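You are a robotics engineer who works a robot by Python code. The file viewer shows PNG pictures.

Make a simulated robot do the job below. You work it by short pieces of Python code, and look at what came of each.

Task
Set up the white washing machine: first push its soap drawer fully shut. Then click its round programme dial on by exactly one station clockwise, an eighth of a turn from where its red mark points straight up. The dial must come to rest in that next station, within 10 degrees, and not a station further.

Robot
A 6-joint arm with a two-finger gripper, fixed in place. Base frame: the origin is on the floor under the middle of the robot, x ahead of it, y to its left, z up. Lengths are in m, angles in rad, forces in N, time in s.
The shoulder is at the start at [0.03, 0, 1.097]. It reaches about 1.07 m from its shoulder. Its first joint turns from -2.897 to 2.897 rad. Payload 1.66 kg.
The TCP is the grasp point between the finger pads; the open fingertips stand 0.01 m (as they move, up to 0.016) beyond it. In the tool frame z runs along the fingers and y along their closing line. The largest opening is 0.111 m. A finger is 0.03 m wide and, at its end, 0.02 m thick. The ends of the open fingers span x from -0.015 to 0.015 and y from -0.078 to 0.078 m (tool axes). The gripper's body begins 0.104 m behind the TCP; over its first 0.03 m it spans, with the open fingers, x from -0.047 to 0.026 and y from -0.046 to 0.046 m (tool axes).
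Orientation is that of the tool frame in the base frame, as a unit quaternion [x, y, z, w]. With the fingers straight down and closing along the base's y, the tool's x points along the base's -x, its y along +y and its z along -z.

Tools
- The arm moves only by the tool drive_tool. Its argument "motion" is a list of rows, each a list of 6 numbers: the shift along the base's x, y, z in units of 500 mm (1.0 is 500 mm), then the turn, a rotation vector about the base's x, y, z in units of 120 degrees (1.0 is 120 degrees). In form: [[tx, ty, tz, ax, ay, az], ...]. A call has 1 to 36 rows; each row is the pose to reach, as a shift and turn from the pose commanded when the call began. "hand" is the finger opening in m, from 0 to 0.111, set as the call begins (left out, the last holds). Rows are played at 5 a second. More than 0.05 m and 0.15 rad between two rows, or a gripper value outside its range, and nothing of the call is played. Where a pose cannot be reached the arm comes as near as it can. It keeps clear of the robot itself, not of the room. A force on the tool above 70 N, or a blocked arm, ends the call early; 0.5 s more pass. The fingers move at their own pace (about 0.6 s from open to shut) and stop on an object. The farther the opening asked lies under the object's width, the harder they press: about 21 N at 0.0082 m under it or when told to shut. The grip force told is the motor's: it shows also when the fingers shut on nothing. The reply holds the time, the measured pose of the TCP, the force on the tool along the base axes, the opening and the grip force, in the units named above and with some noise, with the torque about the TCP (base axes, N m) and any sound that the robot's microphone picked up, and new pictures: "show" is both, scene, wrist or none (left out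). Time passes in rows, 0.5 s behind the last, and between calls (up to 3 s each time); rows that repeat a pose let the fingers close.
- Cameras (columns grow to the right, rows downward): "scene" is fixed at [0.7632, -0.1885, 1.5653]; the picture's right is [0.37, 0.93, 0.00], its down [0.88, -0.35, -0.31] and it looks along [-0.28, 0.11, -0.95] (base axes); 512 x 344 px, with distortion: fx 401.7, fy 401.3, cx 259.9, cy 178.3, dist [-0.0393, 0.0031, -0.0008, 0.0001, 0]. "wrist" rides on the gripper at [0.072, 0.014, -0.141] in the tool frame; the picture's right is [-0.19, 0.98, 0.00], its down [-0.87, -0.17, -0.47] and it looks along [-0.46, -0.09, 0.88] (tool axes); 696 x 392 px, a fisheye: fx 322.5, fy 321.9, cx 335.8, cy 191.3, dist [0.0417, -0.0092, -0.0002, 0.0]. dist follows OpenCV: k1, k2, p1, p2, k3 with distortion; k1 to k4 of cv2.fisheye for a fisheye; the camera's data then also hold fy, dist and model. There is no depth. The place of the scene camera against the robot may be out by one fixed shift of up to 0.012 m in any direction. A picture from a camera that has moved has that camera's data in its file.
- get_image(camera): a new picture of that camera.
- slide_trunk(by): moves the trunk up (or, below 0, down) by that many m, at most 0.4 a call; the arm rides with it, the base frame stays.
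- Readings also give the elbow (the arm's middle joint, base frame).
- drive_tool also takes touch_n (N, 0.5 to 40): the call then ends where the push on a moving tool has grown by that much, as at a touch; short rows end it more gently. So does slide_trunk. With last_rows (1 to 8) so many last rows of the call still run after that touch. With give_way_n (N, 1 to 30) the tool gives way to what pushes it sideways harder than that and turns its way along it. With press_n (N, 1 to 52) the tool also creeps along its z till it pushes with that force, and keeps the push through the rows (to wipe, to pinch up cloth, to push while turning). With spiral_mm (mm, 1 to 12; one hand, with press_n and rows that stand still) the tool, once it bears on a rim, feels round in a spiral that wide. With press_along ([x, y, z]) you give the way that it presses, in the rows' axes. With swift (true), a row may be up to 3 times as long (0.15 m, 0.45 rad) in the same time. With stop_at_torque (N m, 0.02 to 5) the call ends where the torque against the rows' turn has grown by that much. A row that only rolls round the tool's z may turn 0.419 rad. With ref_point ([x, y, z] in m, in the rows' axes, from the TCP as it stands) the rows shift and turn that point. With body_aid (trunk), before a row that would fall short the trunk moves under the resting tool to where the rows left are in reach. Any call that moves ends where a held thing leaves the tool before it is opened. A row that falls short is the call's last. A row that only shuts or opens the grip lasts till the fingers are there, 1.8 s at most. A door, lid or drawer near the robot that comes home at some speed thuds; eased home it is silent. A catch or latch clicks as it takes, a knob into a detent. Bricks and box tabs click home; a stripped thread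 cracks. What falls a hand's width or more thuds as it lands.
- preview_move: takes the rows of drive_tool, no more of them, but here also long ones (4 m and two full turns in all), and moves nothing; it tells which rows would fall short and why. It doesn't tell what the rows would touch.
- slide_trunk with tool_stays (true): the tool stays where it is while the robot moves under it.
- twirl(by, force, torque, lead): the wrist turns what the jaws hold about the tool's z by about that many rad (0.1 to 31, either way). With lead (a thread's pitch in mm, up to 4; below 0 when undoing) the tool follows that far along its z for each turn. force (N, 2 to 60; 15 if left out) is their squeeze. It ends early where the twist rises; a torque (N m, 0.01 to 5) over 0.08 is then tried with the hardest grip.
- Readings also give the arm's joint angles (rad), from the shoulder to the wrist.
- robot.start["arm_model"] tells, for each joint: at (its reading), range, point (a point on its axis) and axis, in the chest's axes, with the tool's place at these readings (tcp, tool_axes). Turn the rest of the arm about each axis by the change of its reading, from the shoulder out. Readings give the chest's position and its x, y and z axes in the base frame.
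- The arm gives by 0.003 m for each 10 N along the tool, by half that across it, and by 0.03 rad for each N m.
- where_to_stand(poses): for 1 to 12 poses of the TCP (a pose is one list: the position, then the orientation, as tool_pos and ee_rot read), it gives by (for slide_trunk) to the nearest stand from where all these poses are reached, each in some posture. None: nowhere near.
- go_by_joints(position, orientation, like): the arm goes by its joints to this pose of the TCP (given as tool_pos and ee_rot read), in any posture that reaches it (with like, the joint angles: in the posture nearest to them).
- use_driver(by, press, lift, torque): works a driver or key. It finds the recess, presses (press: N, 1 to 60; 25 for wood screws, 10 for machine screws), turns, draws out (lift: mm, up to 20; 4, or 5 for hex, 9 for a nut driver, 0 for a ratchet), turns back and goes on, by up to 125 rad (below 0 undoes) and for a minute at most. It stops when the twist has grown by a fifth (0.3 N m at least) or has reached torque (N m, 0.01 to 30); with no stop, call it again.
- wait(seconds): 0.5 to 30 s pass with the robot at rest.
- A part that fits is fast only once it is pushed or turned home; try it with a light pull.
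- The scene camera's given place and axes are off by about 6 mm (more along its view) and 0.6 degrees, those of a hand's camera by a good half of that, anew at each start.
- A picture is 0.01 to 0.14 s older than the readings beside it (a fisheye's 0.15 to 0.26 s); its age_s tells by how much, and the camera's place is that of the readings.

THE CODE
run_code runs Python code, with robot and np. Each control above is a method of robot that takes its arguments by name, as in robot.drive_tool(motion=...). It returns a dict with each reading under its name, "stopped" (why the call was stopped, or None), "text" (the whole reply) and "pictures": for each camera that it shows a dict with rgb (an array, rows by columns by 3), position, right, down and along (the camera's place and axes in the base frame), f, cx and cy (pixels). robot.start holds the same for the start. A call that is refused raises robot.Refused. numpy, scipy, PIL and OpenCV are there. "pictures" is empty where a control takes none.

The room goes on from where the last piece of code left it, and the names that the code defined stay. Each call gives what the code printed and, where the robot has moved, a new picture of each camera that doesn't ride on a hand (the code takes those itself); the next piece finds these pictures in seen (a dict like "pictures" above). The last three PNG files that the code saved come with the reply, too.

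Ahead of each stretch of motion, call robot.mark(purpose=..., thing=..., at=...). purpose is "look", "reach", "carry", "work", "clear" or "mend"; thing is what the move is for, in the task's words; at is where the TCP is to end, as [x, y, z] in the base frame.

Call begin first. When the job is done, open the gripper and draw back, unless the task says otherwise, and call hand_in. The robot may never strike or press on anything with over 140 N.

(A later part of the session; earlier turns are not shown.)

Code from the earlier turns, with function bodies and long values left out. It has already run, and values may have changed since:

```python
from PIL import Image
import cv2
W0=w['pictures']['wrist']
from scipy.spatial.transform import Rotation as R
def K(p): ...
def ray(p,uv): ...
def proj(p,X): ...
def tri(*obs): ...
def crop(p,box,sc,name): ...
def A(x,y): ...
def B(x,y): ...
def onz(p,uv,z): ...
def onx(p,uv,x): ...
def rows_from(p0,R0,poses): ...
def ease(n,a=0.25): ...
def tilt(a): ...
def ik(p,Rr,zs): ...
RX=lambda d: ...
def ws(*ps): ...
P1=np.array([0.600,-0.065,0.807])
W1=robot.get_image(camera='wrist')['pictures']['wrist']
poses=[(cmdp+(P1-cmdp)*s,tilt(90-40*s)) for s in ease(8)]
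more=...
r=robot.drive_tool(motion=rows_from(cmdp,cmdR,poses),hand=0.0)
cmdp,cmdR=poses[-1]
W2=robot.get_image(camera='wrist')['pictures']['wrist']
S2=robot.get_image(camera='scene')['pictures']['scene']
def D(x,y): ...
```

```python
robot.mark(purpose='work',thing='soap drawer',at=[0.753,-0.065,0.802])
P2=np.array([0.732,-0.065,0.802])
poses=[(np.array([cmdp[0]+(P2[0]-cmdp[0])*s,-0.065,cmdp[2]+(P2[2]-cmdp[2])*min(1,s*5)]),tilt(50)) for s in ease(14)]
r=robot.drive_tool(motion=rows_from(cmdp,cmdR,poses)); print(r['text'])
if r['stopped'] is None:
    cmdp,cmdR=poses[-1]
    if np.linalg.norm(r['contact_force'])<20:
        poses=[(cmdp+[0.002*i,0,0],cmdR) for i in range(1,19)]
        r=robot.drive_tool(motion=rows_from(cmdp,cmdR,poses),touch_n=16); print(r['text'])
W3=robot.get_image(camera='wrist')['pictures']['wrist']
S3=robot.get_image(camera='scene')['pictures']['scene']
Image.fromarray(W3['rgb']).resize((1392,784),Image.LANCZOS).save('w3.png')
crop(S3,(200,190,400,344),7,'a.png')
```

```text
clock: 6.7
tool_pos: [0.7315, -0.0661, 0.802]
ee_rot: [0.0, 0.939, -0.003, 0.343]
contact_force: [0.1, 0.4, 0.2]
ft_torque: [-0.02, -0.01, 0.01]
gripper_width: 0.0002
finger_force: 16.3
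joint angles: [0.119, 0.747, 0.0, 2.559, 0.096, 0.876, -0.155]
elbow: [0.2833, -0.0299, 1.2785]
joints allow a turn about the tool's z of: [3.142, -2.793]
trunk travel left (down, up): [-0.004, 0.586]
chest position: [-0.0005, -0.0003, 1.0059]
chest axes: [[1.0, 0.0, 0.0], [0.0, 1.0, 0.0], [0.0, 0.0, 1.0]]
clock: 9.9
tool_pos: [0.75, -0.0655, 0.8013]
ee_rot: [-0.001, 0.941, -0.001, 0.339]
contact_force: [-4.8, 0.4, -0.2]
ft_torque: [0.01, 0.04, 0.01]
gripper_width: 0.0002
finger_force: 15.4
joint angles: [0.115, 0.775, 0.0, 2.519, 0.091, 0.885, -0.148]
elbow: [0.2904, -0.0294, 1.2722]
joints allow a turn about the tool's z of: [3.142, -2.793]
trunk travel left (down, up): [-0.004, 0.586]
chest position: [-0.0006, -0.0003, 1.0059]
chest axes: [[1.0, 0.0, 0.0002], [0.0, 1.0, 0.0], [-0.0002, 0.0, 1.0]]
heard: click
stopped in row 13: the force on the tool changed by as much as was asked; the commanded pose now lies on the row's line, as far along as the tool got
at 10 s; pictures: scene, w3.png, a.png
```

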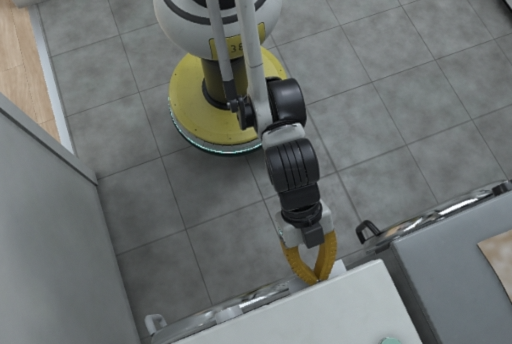

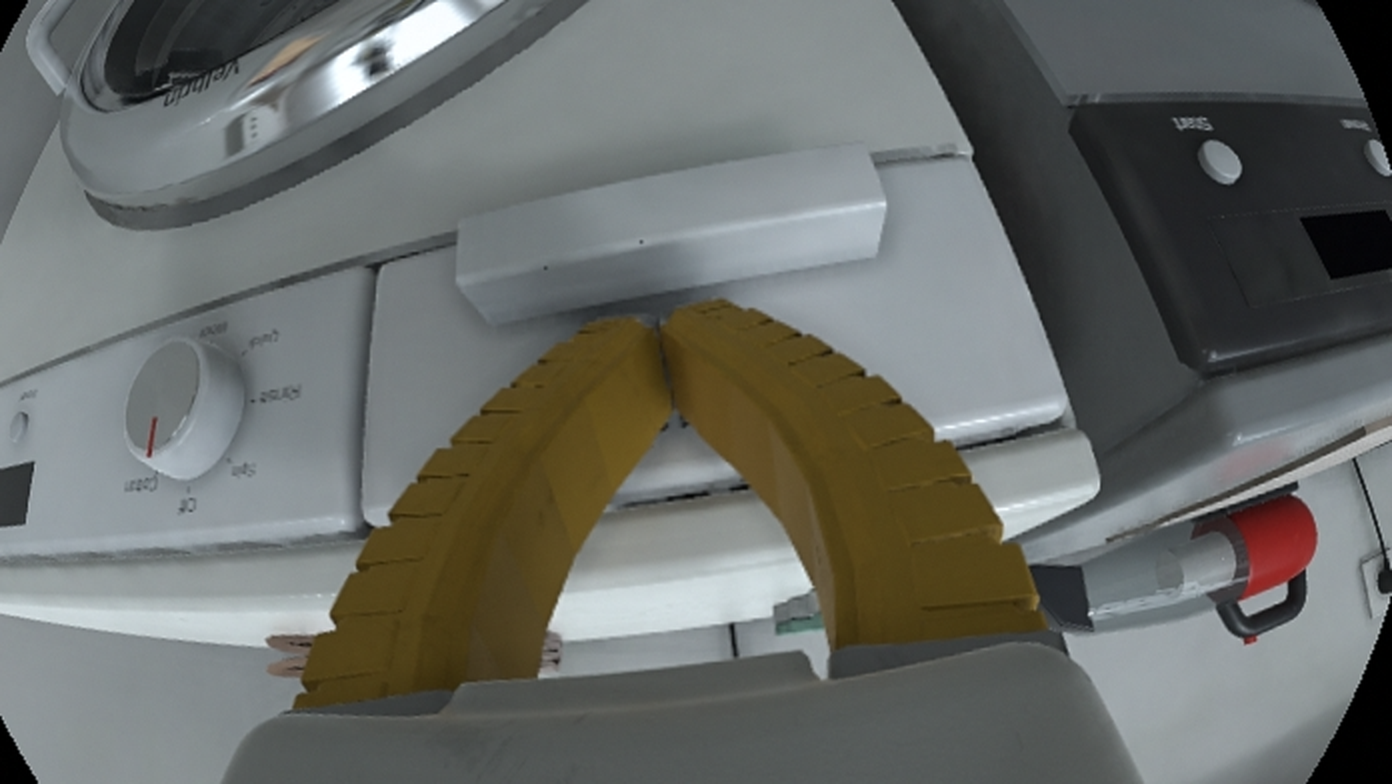

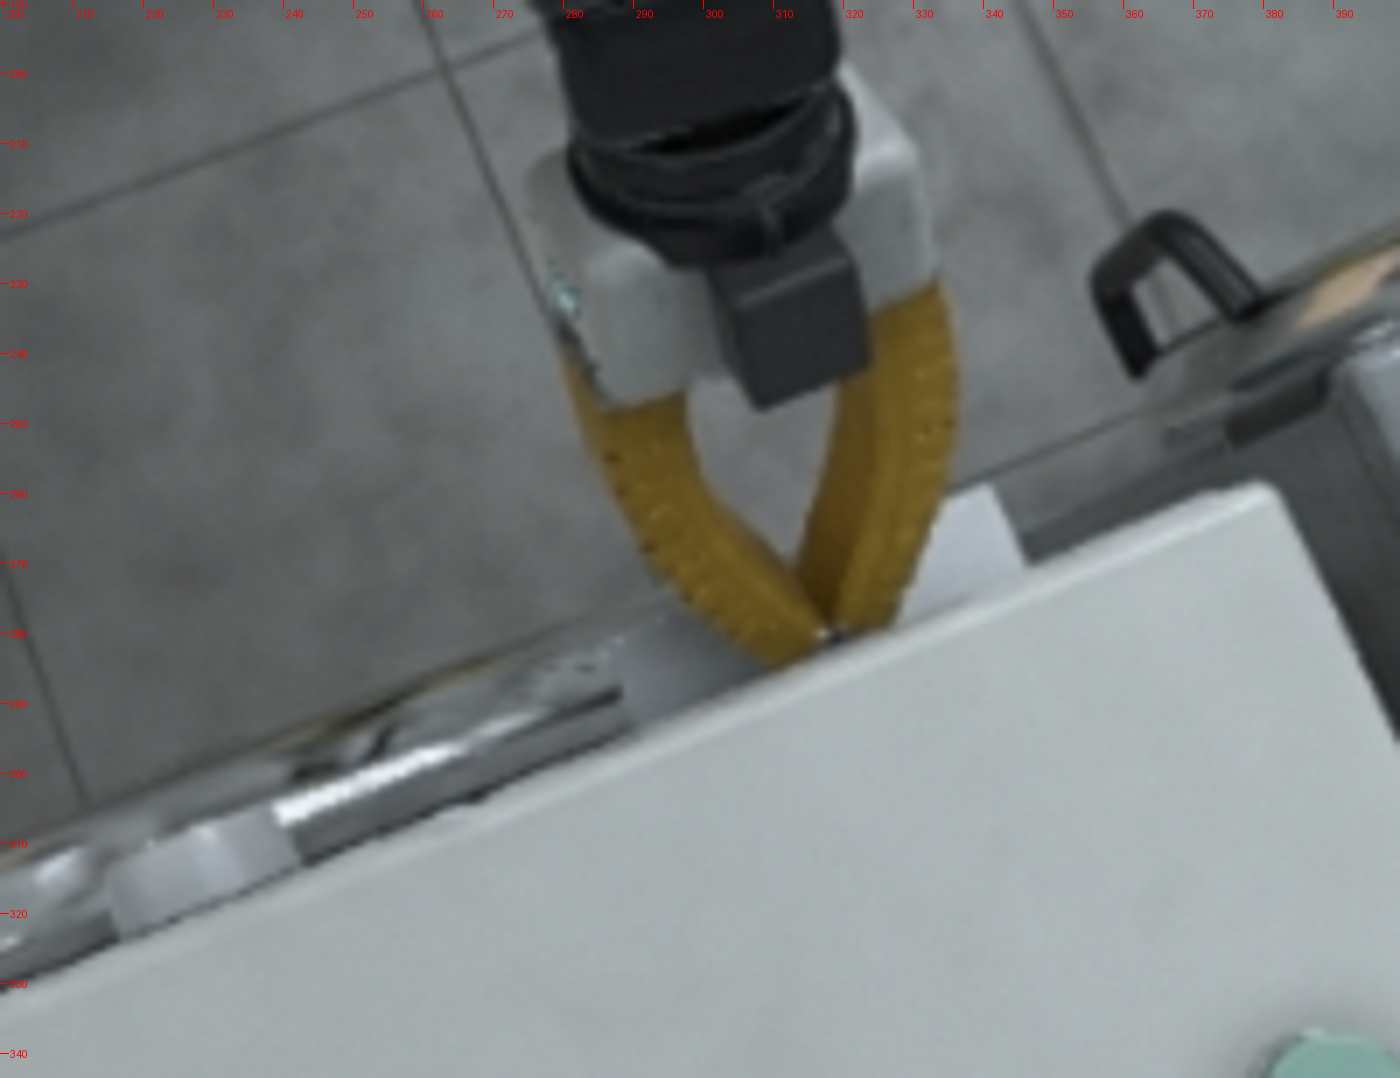

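```python
rlast=r
crop(W3,(50,150,170,270),9,'a.png')
crop(W2,(155,205,225,280),14,'b.png')
crop(W3,(150,100,260,290),6,'c.png')
```

```text
at 10 s; pictures: a.png, b.png, c.png
```

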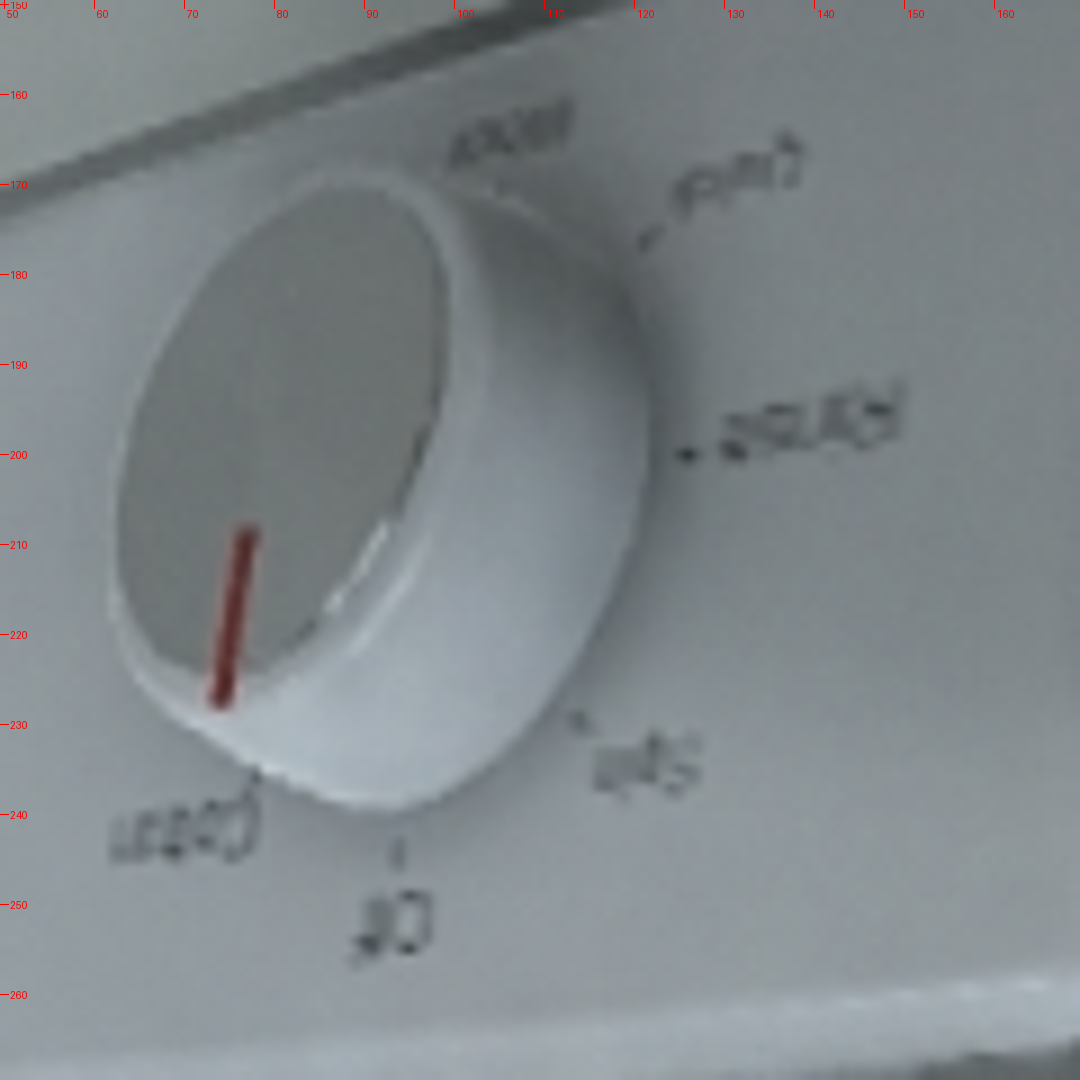

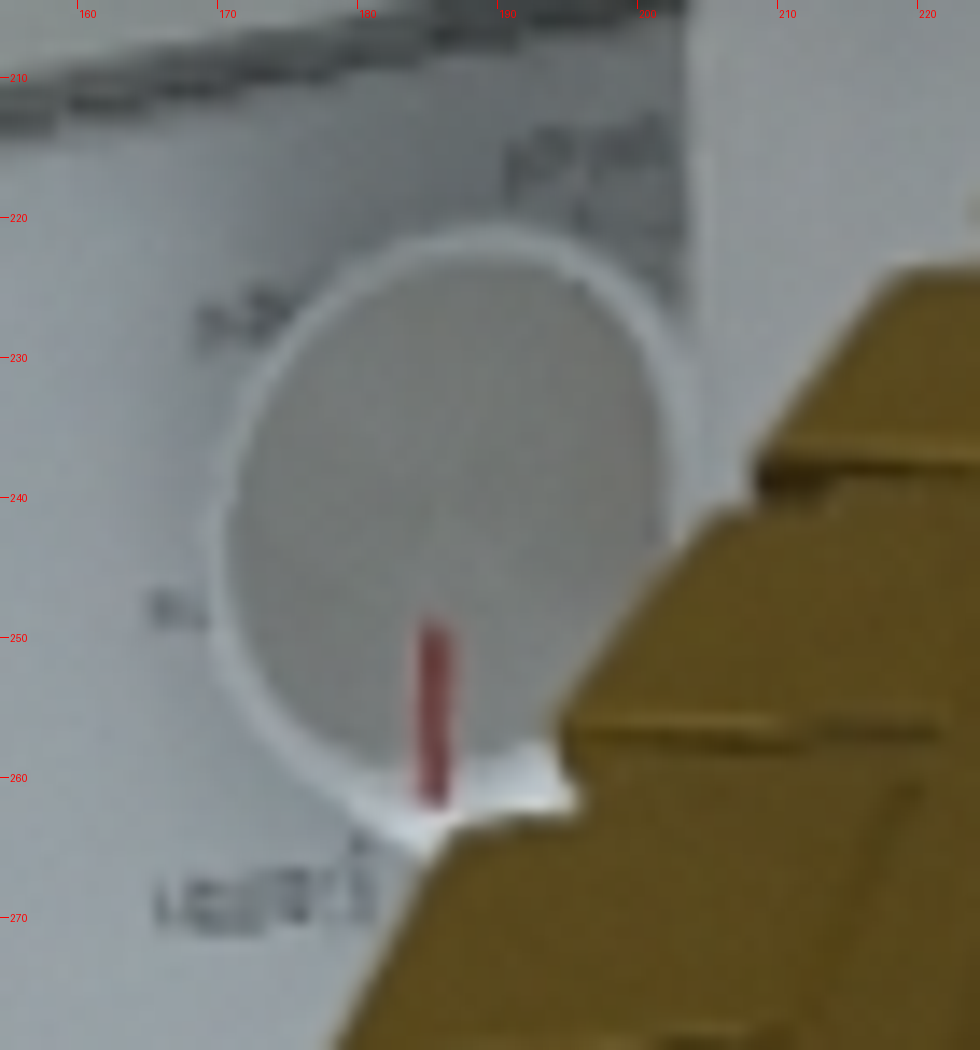

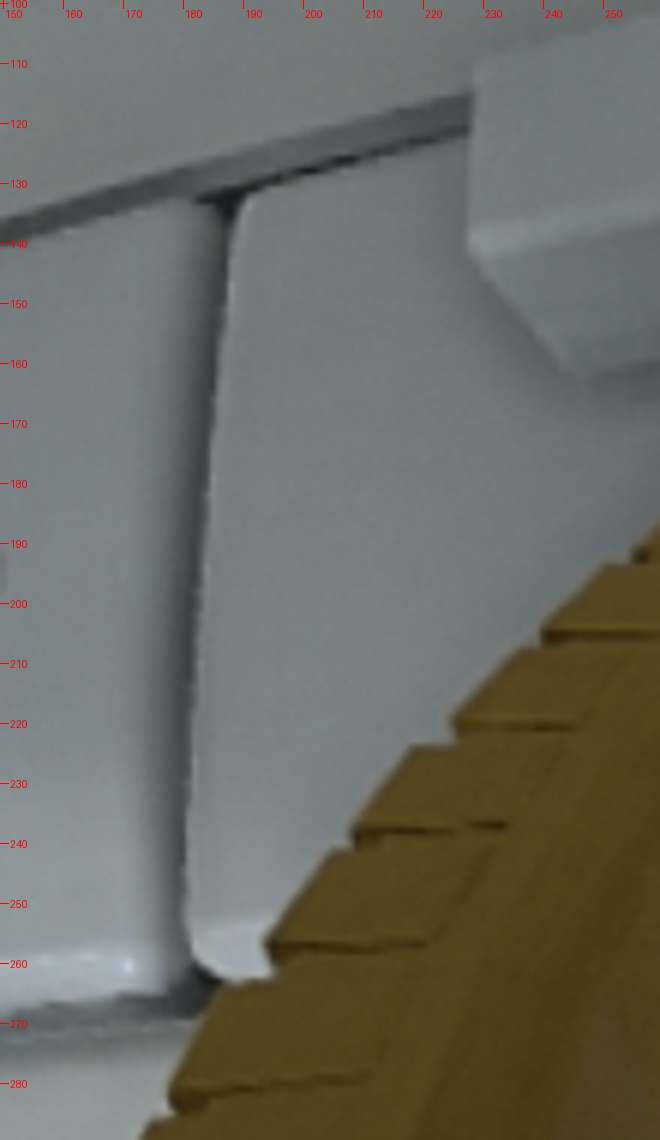

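```python
def E(x,y): return (50+x/9-.5,150+y/9-.5)
def F(x,y): return (155+x/14-.5,205+y/14-.5)
print('outer',tri((W3,E(220,709)),(W2,F(433,809)),(W0,B(306,803))),tri((W3,E(220,709)),(W2,F(433,809))))
print('inner',tri((W3,E(248,525)),(W2,F(435,619)),(W0,B(311,762))),tri((W3,E(248,525)),(W2,F(435,619))))
print('cotton tick',tri((W3,E(256,776)),(W2,F(360,845))),'wool tick',tri((W3,E(501,187)),(W2,F(582,213))),'off',tri((W3,E(392,925)),(W0,B(320,893))),'rinse',tri((W3,E(812,425)),(W0,B(495,775))))
def circ(P):
    P=np.array(P)[:,1:]; s=np.linalg.lstsq(np.c_[2*P,np.ones(len(P))],(P**2).sum(1),rcond=None)[0]; rr=np.sqrt(s[2]+s[0]**2+s[1]**2)
    return s[:2].round(4),round(rr,4),np.std(np.linalg.norm(P-s[:2],axis=1)).round(5)
cap3=[(350,183),(420,215),(449,300),(430,440),(380,540),(310,630),(240,675),(170,660),(122,580),(122,460),(165,335),(250,225)]
cap2=[(490,257),(600,300),(660,400),(668,510),(480,757),(390,767),(290,710),(226,560),(255,420),(350,305)]
base3=[(385,812),(490,770),(580,660),(640,520),(650,400),(620,290),(520,205)]
for x in (0.742,0.745,0.748): print(x,circ([onx(W3,E(*q),x) for q in cap3]),circ([onx(W2,F(*q),x) for q in cap2]))
for x in (0.765,0.768,0.771): print(x,circ([onx(W3,E(*q),x) for q in base3]),circ([onx(W3,E(*q),x) for q in [(256,776),(398,853),(578,720),(688,455),(648,238),(501,187)]]))
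for a in (5,6,8,10): print(a,ik([0.752,-0.248,0.779],tilt(a),1.006))
for x,a in ((0.70,20),(0.71,18),(0.72,15),(0.73,13)): print(x,a,ik([x,-0.248,0.785],tilt(a),1.006))
```

```text
outer (array([ 0.749 , -0.2497,  0.7991]), array([0.0009, 0.0011, 0.001 ])) (array([ 0.7498, -0.2499,  0.7991]), array([0.0009, 0.0009]))
inner (array([ 0.7494, -0.2503,  0.7838]), array([0.001 , 0.0013, 0.0013])) (array([ 0.7495, -0.2496,  0.7842]), array([0.001, 0.001]))
cotton tick (array([ 0.7704, -0.2711,  0.7967]), array([0.0009, 0.0009])) wool tick (array([ 0.7705, -0.2496,  0.7448]), array([0.0012, 0.0012])) off (array([ 0.7715, -0.2517,  0.8096]), array([0.0008, 0.0008])) rinse (array([ 0.7722, -0.2078,  0.7726]), array([0.0006, 0.0006]))
0.742 (array([-0.2381,  0.7792]), np.float64(0.0201), np.float64(0.00025)) (array([-0.2444,  0.7787]), np.float64(0.0201), np.float64(0.00028))
0.745 (array([-0.2422,  0.7774]), np.float64(0.0206), np.float64(0.00026)) (array([-0.2464,  0.7777]), np.float64(0.0204), np.float64(0.00027))
0.748 (array([-0.2463,  0.7755]), np.float64(0.021), np.float64(0.00027)) (array([-0.2484,  0.7768]), np.float64(0.0206), np.float64(0.0003))
0.765 (array([-0.2447,  0.7769]), np.float64(0.0265), np.float64(0.00055)) (array([-0.2432,  0.7771]), np.float64(0.0293), np.float64(0.00013))
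0.768 (array([-0.2484,  0.7752]), np.float64(0.0271), np.float64(0.00056)) (array([-0.2468,  0.7755]), np.float64(0.0298), np.float64(0.00014))
0.771 (array([-0.252 ,  0.7736]), np.float64(0.0276), np.float64(0.00056)) (array([-0.2504,  0.7738]), np.float64(0.0304), np.float64(0.00016))
5 [0.483 1.216 2.899 1.385 0.49 ]
6 [0.482 1.205 2.893 1.348 0.493]
8 [0.481 1.183 2.881 1.276 0.5  ]
10 [0.48  1.161 2.868 1.206 0.509]
0.7 20 [0.518 1.008 2.895 0.937 0.616]
0.71 18 [0.511 1.035 2.892 0.984 0.592]
0.72 15 [0.505 1.073 2.897 1.065 0.563]
0.73 13 [0.498 1.1   2.89  1.12  0.543]
at 10 s; pictures: none, as the robot has not moved
```

```python
cmdp=np.array([0.751,-0.065,0.802]); cmdR=tilt(50)
def bez(P,s): P=np.array(P,float); return (1-s)**3*P[0]+3*s*(1-s)**2*P[1]+3*s*s*(1-s)*P[2]+s**3*P[3]
P3=np.array([0.715,-0.249,0.783])
poses=[(bez([cmdp,[0.675,-0.068,0.806],[0.695,-0.235,0.795],P3],s),tilt(50-33*s)) for s in ease(12)]
for p,q in poses: print(p.round(3),ik(p,q,1.006))
rows=rows_from(cmdp,cmdR,poses)
t=robot.preview_move(motion=rows)['text']; print(t)
if 'every row' in t:
    robot.mark(purpose='reach',thing='programme dial',at=[0.747,-0.249,0.778])
    r=robot.drive_tool(motion=rows,hand=0.075); print(r['text'])
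    cmdp,cmdR=poses[-1]
    W4=robot.get_image(camera='wrist')['pictures']['wrist']
    S4=robot.get_image(camera='scene')['pictures']['scene']
    Image.fromarray(W4['rgb']).resize((1392,784),Image.LANCZOS).save('w4.png')
    crop(S4,(160,220,360,344),7,'a.png')
```

```text
[ 0.747 -0.065  0.802] [0.117 0.768 2.532 0.1   0.868]
[ 0.736 -0.068  0.803] [0.126 0.754 2.577 0.115 0.837]
[ 0.721 -0.079  0.803] [0.153 0.744 2.644 0.153 0.788]
[ 0.708 -0.099  0.802] [0.199 0.75  2.714 0.225 0.735]
[ 0.7   -0.124  0.801] [0.258 0.775 2.77  0.325 0.691]
[ 0.697 -0.153  0.798] [0.322 0.813 2.813 0.446 0.658]
[ 0.697 -0.182  0.796] [0.384 0.861 2.842 0.579 0.636]
[ 0.7   -0.209  0.792] [0.438 0.914 2.86  0.712 0.622]
[ 0.705 -0.231  0.789] [0.479 0.97  2.872 0.839 0.609]
[ 0.711 -0.244  0.786] [0.501 1.017 2.882 0.937 0.597]
[ 0.714 -0.248  0.784] [0.508 1.045 2.889 0.993 0.587]
[ 0.715 -0.249  0.783] [0.509 1.054 2.892 1.011 0.583]
every row is in reach
clock: 12.7
tool_pos: [0.7136, -0.2485, 0.7832]
ee_rot: [0.001, 0.803, 0.001, 0.596]
contact_force: [0.1, -0.3, 1.0]
ft_torque: [-0.04, 0.02, 0.0]
gripper_width: 0.0754
finger_force: 1.5
joint angles: [0.511, 1.058, 0.0, 2.896, 1.016, 0.583, -1.091]
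elbow: [0.313, -0.1596, 1.1903]
joints allow a turn about the tool's z of: [4.014, -1.92]
trunk travel left (down, up): [-0.004, 0.586]
chest position: [-0.0006, -0.0002, 1.0059]
chest axes: [[1.0, 0.0, 0.0001], [0.0, 1.0, -0.0001], [-0.0001, 0.0001, 1.0]]
at 13 s; pictures: scene, w4.png, a.png
```

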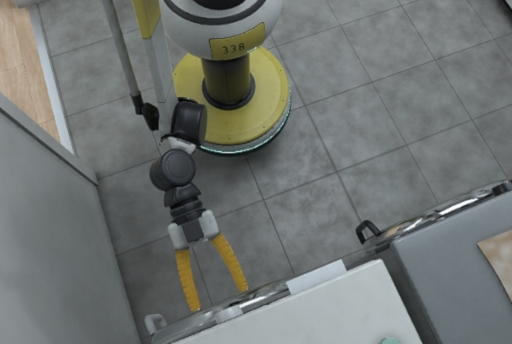

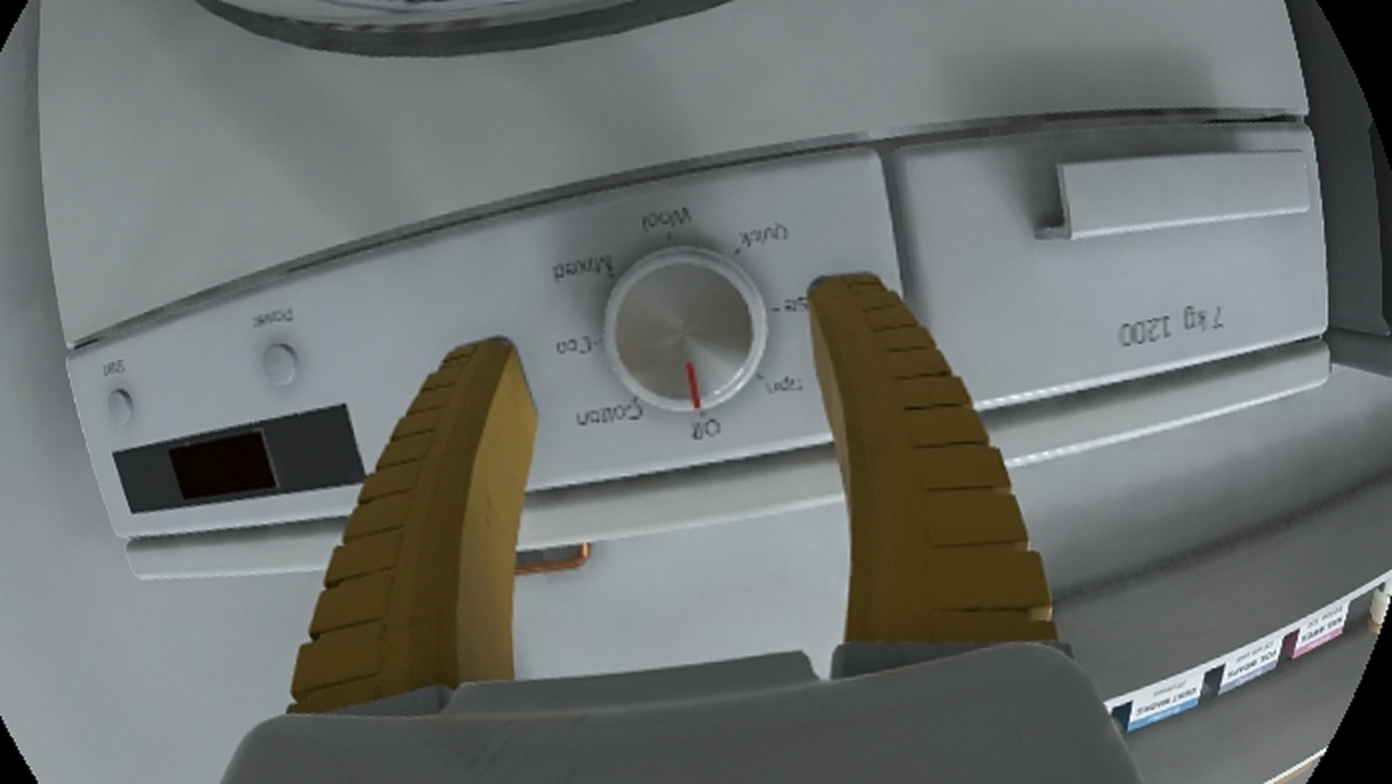

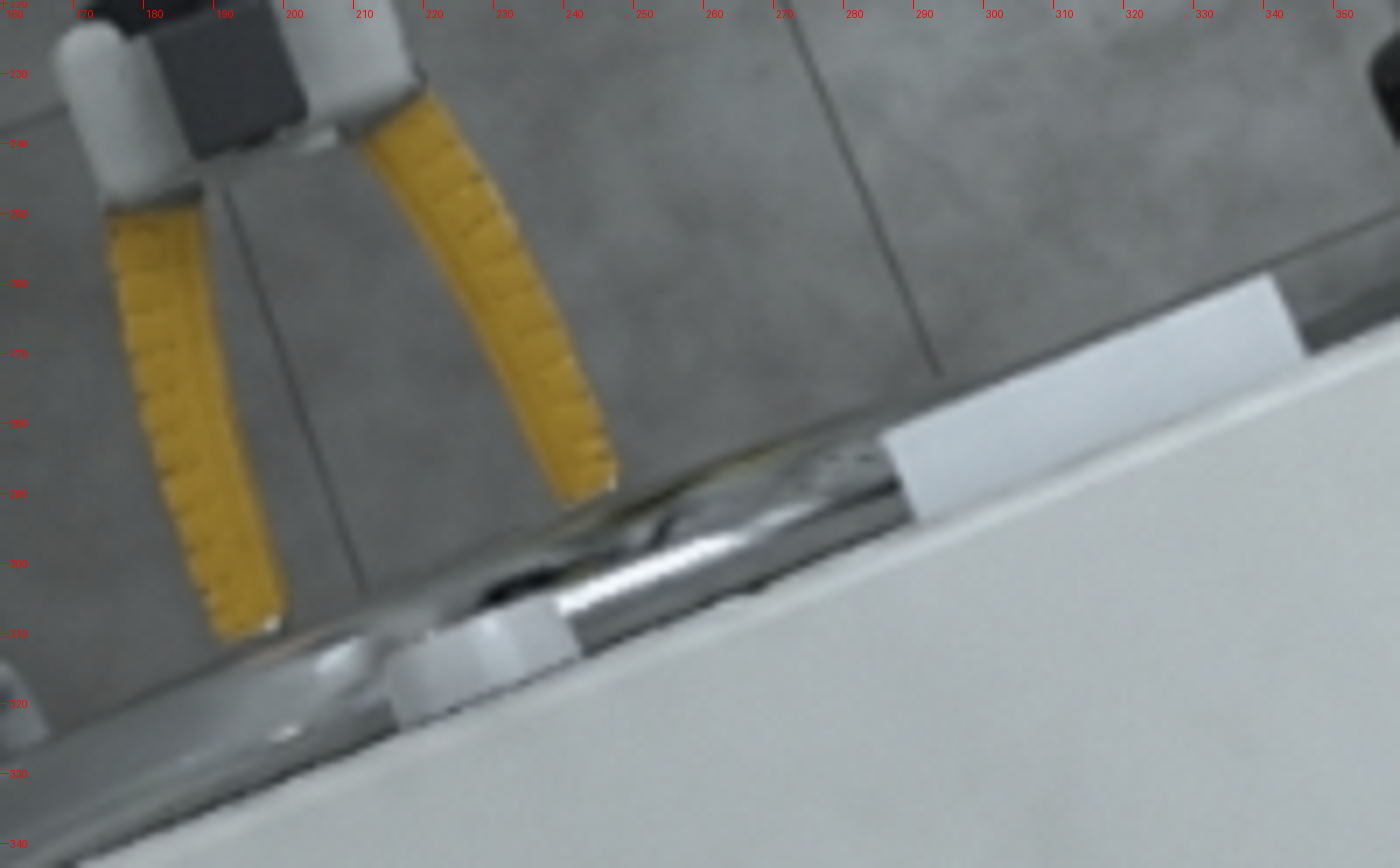

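```python
r4=r
def rect(p,x,yc,zc,half=0.06,n=900):
    u=(np.arange(n)+.5)/n*2*half-half
    Y,Z=np.meshgrid(yc-u,zc-u); uv=proj(p,np.stack([np.full(Y.size,x),Y.ravel(),Z.ravel()],1)).reshape(n,n,2).astype(np.float32)
    return cv2.remap(p['rgb'],uv[...,0],uv[...,1],cv2.INTER_CUBIC)
def redang(p,x=0.748,yc=-0.248,zc=0.776):
    im=rect(p,x,yc,zc,0.03,600).astype(float); w=im[...,0]-im[...,1]; m=(w>22)&(np.abs(im[...,1]-im[...,2])<18)
    n,lab,st,_=cv2.connectedComponentsWithStats(m.astype(np.uint8)); m=lab==1+np.argmax(st[1:,4])
    v,u=np.nonzero(m); P=np.c_[u,-v].astype(float); c=P.mean(0); d=np.linalg.svd(P-c,full_matrices=False)[2][0]
    if d@(c-[300,-300])<0:d=-d
    return round(np.degrees(np.arctan2(d[0],d[1])),1),(c-[300,-300]).round(0)*1e-4,m.sum()
print(redang(W4),redang(W3))
crop(W4,(240,95,450,235),6,'b.png')
Image.fromarray(np.hstack([rect(W4,0.748,-0.249,0.776,0.04,800),rect(W4,0.770,-0.249,0.776,0.04,800)])).save('c.png')
print('outer',tri((W3,E(220,709)),(W4,D(697,408))),'inner',tri((W3,E(248,525)),(W4,D(689,362))))
print('off tick',tri((W3,E(398,853)),(W4,D(703,414))),'rinse tick',tri((W3,E(688,455)),(W4,D(776,309))))
Rm=R.from_quat(r4['ee_rot'])
print(proj(W4,np.array(r4['tool_pos'])+Rm.apply([[0.015,0.0377,0.013],[-0.015,0.0377,0.013],[0.015,-0.0377,0.013],[-0.015,-0.0377,0.013]])))
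```

```text
(np.float64(-0.6), array([0.0001, 0.0177]), np.int64(3787)) (np.float64(-0.7), array([-0.0008,  0.0161]), np.int64(4206))
outer (array([ 0.748 , -0.2478,  0.7998]), array([0.0009, 0.0009])) inner (array([ 0.7476, -0.2475,  0.7852]), array([0.0012, 0.0012]))
off tick (array([ 0.7677, -0.2472,  0.8065]), array([0.0013, 0.0013])) rinse tick (array([ 0.7684, -0.2177,  0.7764]), array([0.001, 0.001]))
[[407.41317375 136.13593091]
 [412.48194722 187.68755917]
 [263.63362321 161.98433513]
 [278.77400918 210.06482521]]
at 13 s; pictures: b.png, c.png
```

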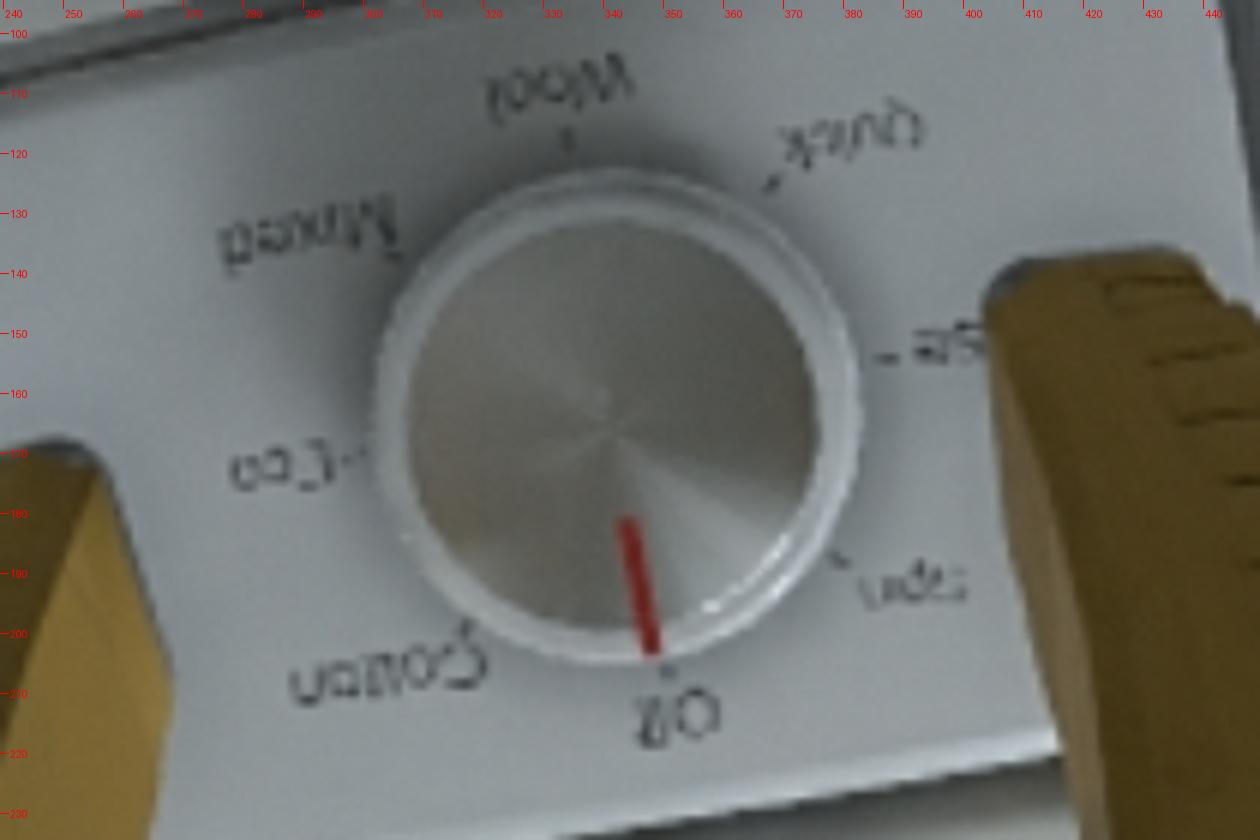

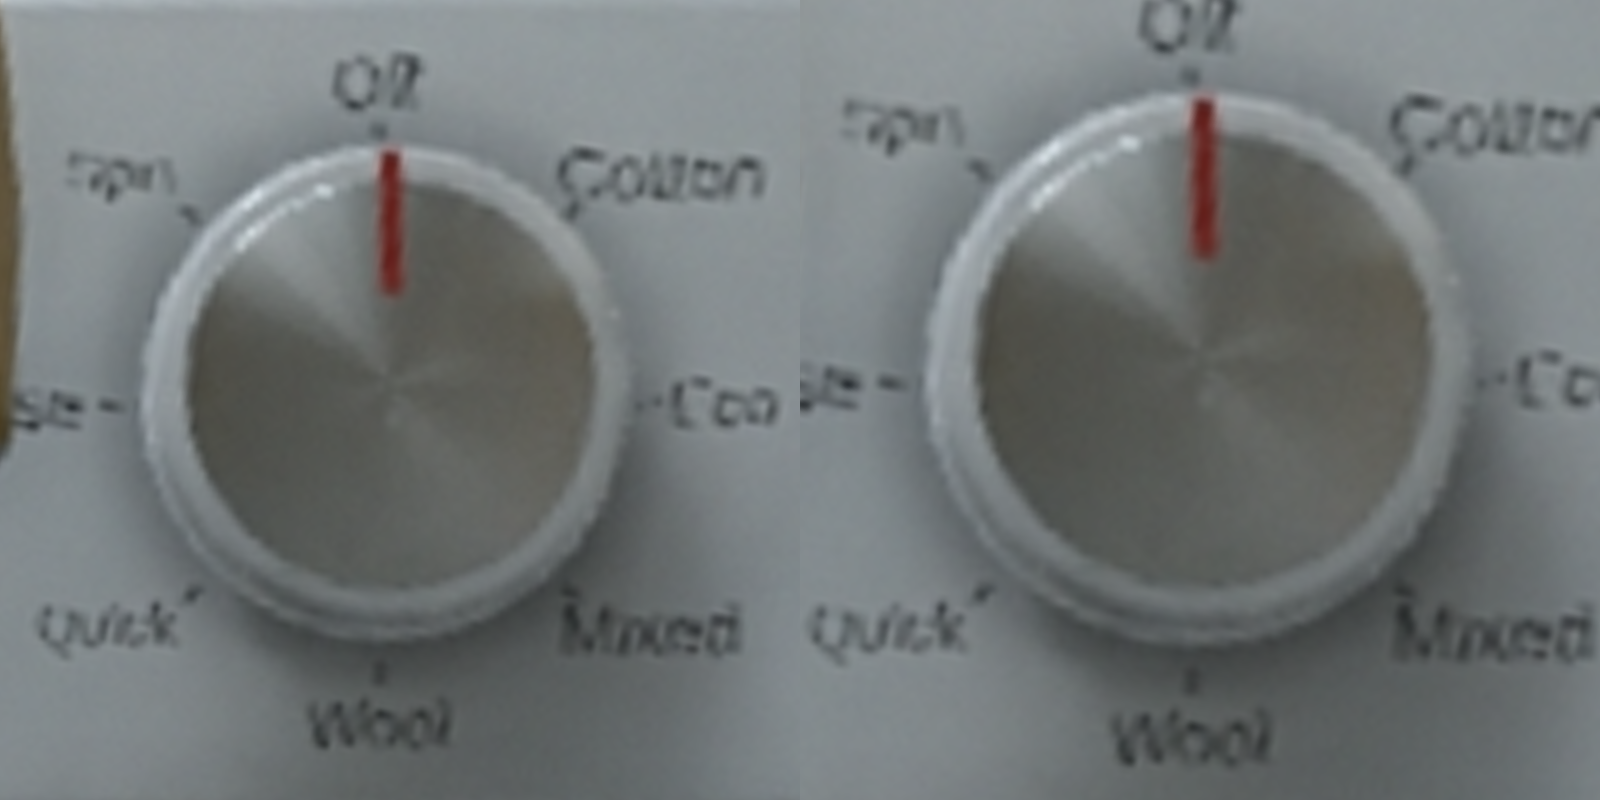

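```python
def avgpic(n=6):
    ps=[robot.get_image(camera='wrist')['pictures']['wrist'] for _ in range(n)]
    p=dict(ps[-1])
    for k in('position','right','down','along'): p[k]=np.mean([q[k] for q in ps],0)
    p['rgb']=np.mean([q['rgb'] for q in ps],0).astype(np.uint8)
    print('scatter',np.std([q['position'] for q in ps],0))
    return p
W4a=avgpic()
print(W4['position'],W4a['position'],cmdp+cmdR.apply([0.072,0.014,-0.141]))
def G(x,y): return (240+x/6-.5,95+y/6-.5)
print(onx(W4a,G(612,425),0.748),circ([onx(W4a,G(*q),0.769) for q in [(568,140),(771,184),(886,359),(837,561),(668,673),(466,630),(355,455),(396,252)]]))
```

```text
scatter [1.11022302e-16 2.77555756e-17 0.00000000e+00]
[ 0.5582 -0.2368  0.7557] [ 0.5582 -0.2368  0.7557] [ 0.55911027 -0.235       0.75537047]
[ 0.748  -0.2479  0.7771] (array([-0.2483,  0.7781]), np.float64(0.0299), np.float64(0.00021))
at 13 s; pictures: none, as the robot has not moved
```

```python
P4=np.array([0.748,-0.247,0.7785])
poses=[(cmdp+(P4-cmdp)*s,tilt(17-11*s)) for s in ease(6)]
rows=rows_from(cmdp,cmdR,poses)
t=robot.preview_move(motion=rows)['text']; print(t,ik(*poses[-1],1.006))
if 'every row' in t:
    robot.mark(purpose='reach',thing='programme dial',at=P4.tolist())
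    r=robot.drive_tool(motion=rows); print(r['text'])
    cmdp,cmdR=poses[-1]
    if r['stopped'] is None and np.linalg.norm(r['contact_force'])<4:
        r=robot.drive_tool(motion=[[0]*6],hand=0.036); print(r['text'])
    W5=robot.get_image(camera='wrist')['pictures']['wrist']
    S5=robot.get_image(camera='scene')['pictures']['scene']
    Image.fromarray(W5['rgb']).resize((1392,784),Image.LANCZOS).save('w5.png')
    crop(S5,(160,220,360,344),7,'a.png'); print(redang(W5))
```

```text
every row is in reach [0.484 1.203 2.904 1.349 0.495]
clock: 14.1
tool_pos: [0.746, -0.2481, 0.7787]
ee_rot: [0.0, 0.744, 0.0, 0.668]
contact_force: [-0.4, 0.2, 0.2]
ft_torque: [0.0, 0.0, 0.0]
gripper_width: 0.0754
finger_force: 0.8
joint angles: [0.485, 1.203, 0.0, 2.906, 1.347, 0.496, -1.374]
elbow: [0.3389, -0.162, 1.1412]
joints allow a turn about the tool's z of: [4.363, -1.571]
trunk travel left (down, up): [-0.004, 0.586]
chest position: [-0.0005, -0.0002, 1.0059]
chest axes: [[1.0, 0.0, 0.0], [0.0, 1.0, -0.0001], [0.0, 0.0001, 1.0]]
clock: 15.1
tool_pos: [0.746, -0.2452, 0.7788]
ee_rot: [-0.001, 0.744, 0.002, 0.668]
contact_force: [-3.1, 6.8, 0.1]
mean force: [-1.28, 2.45, 0.34]
ft_torque: [0.06, 0.03, 0.06]
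gripper_width: 0.0446
finger_force: 18.8
joint angles: [0.485, 1.201, 0.0, 2.909, 1.347, 0.499, -1.372]
elbow: [0.3397, -0.1642, 1.1429]
joints allow a turn about the tool's z of: [4.363, -1.571]
trunk travel left (down, up): [-0.004, 0.586]
chest position: [-0.0006, -0.0, 1.0059]
chest axes: [[1.0, 0.0, 0.0001], [0.0, 1.0, -0.0004], [-0.0001, 0.0004, 1.0]]
(np.float64(-0.1), array([-0.0011,  0.0168]), np.int64(3350))
at 15 s; pictures: scene, w5.png, a.png
```

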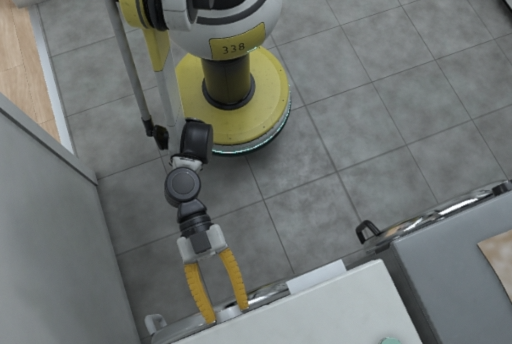

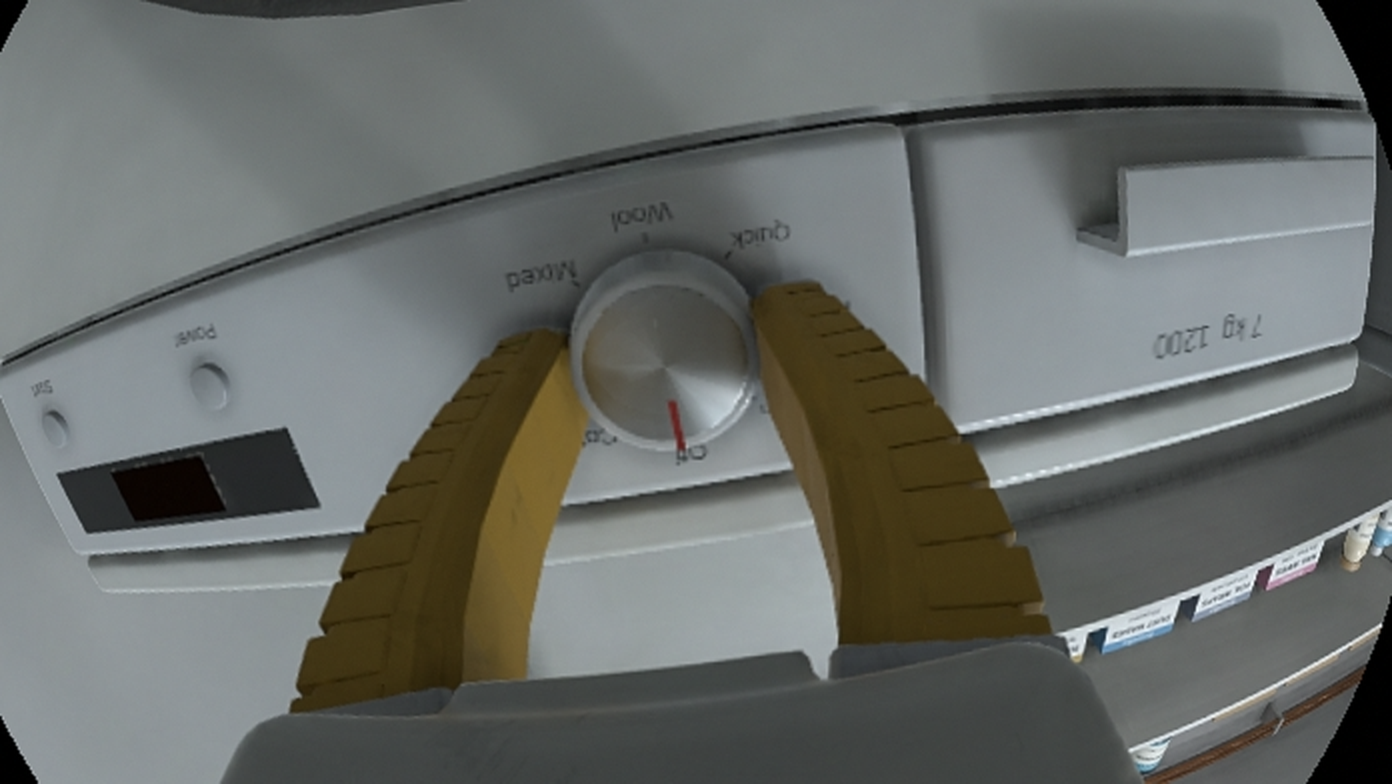

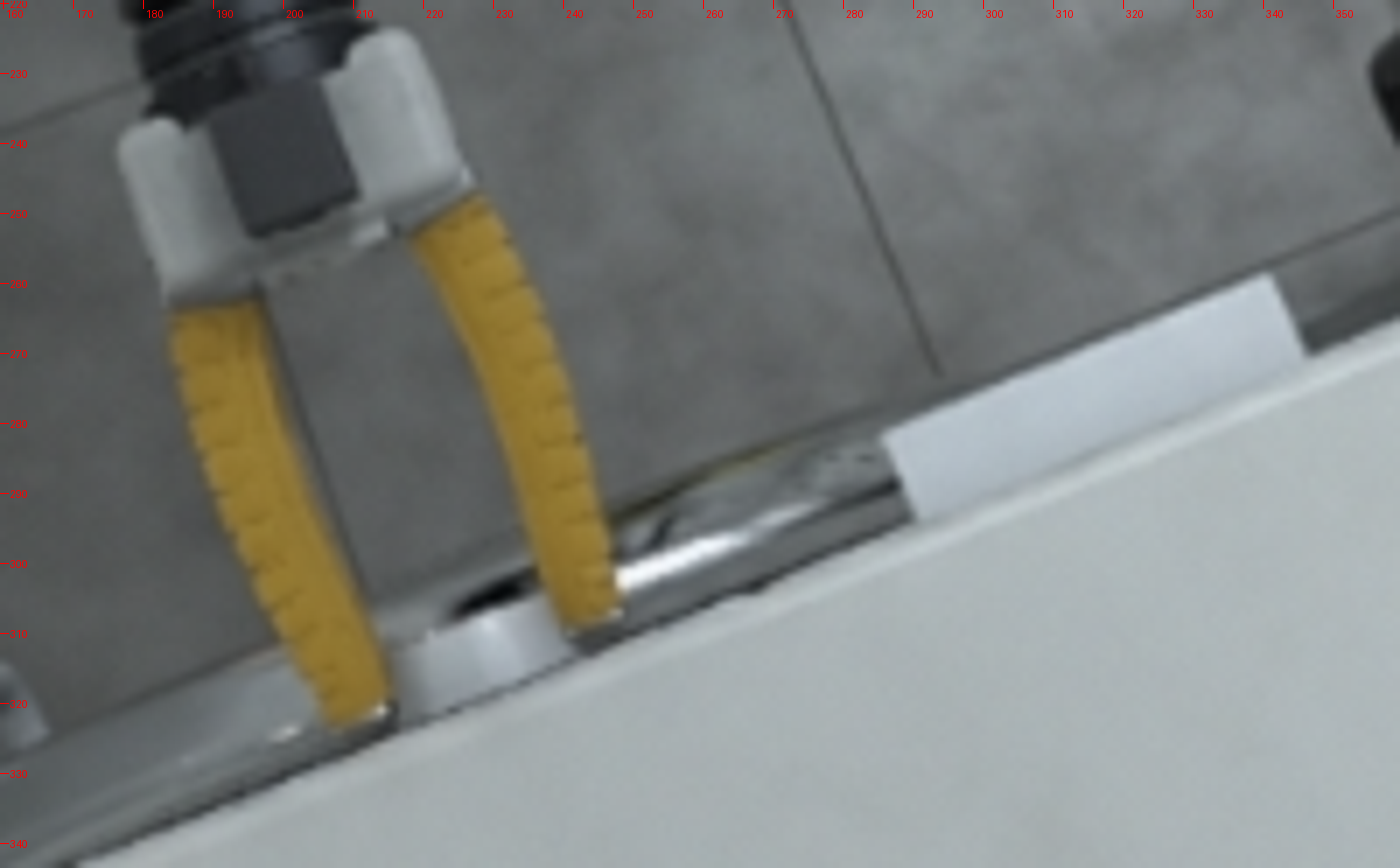

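```python
C=np.array([0.748,-0.2457,0.7775]); poses=[]
for i,s in enumerate(ease(10)):
    p=C+RX(45*s).apply([0,0,0.001])+np.array([0,-0.0013,0])*max(0,1-(i+1)/2)
    poses.append((p,RX(45*s)*cmdR))
rows=rows_from(cmdp,cmdR,poses)
t=robot.preview_move(motion=rows)['text']; print(t)
if 'every row' in t:
    robot.mark(purpose='work',thing='programme dial',at=poses[-1][0].tolist())
    r=robot.drive_tool(motion=rows); print(r['text'])
    cmdp,cmdR=poses[-1]
    W6=robot.get_image(camera='wrist')['pictures']['wrist']
    Image.fromarray(W6['rgb']).resize((1392,784),Image.LANCZOS).save('w6.png')
    Image.fromarray(rect(W6,0.748,-0.247,0.7775,0.06,800)).save('c.png'); print(redang(W6))
```

```text
every row is in reach
clock: 17.6
tool_pos: [0.7466, -0.247, 0.7785]
ee_rot: [0.255, 0.687, 0.285, 0.618]
contact_force: [-3.9, -0.5, -0.1]
ft_torque: [-0.05, 0.04, -0.03]
gripper_width: 0.0446
finger_force: 19.1
joint angles: [0.517, 1.23, 0.0, 2.892, 1.438, 0.597, -0.674]
elbow: [0.3354, -0.1734, 1.1307]
joints allow a turn about the tool's z of: [3.665, -2.269]
trunk travel left (down, up): [-0.004, 0.586]
chest position: [-0.0007, -0.0004, 1.0059]
chest axes: [[1.0, 0.0, 0.0002], [0.0, 1.0, 0.0001], [-0.0002, -0.0001, 1.0]]
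heard: click
(np.float64(44.8), array([0.0117, 0.0113]), np.int64(3015))
at 18 s; pictures: scene, w6.png, c.png
```

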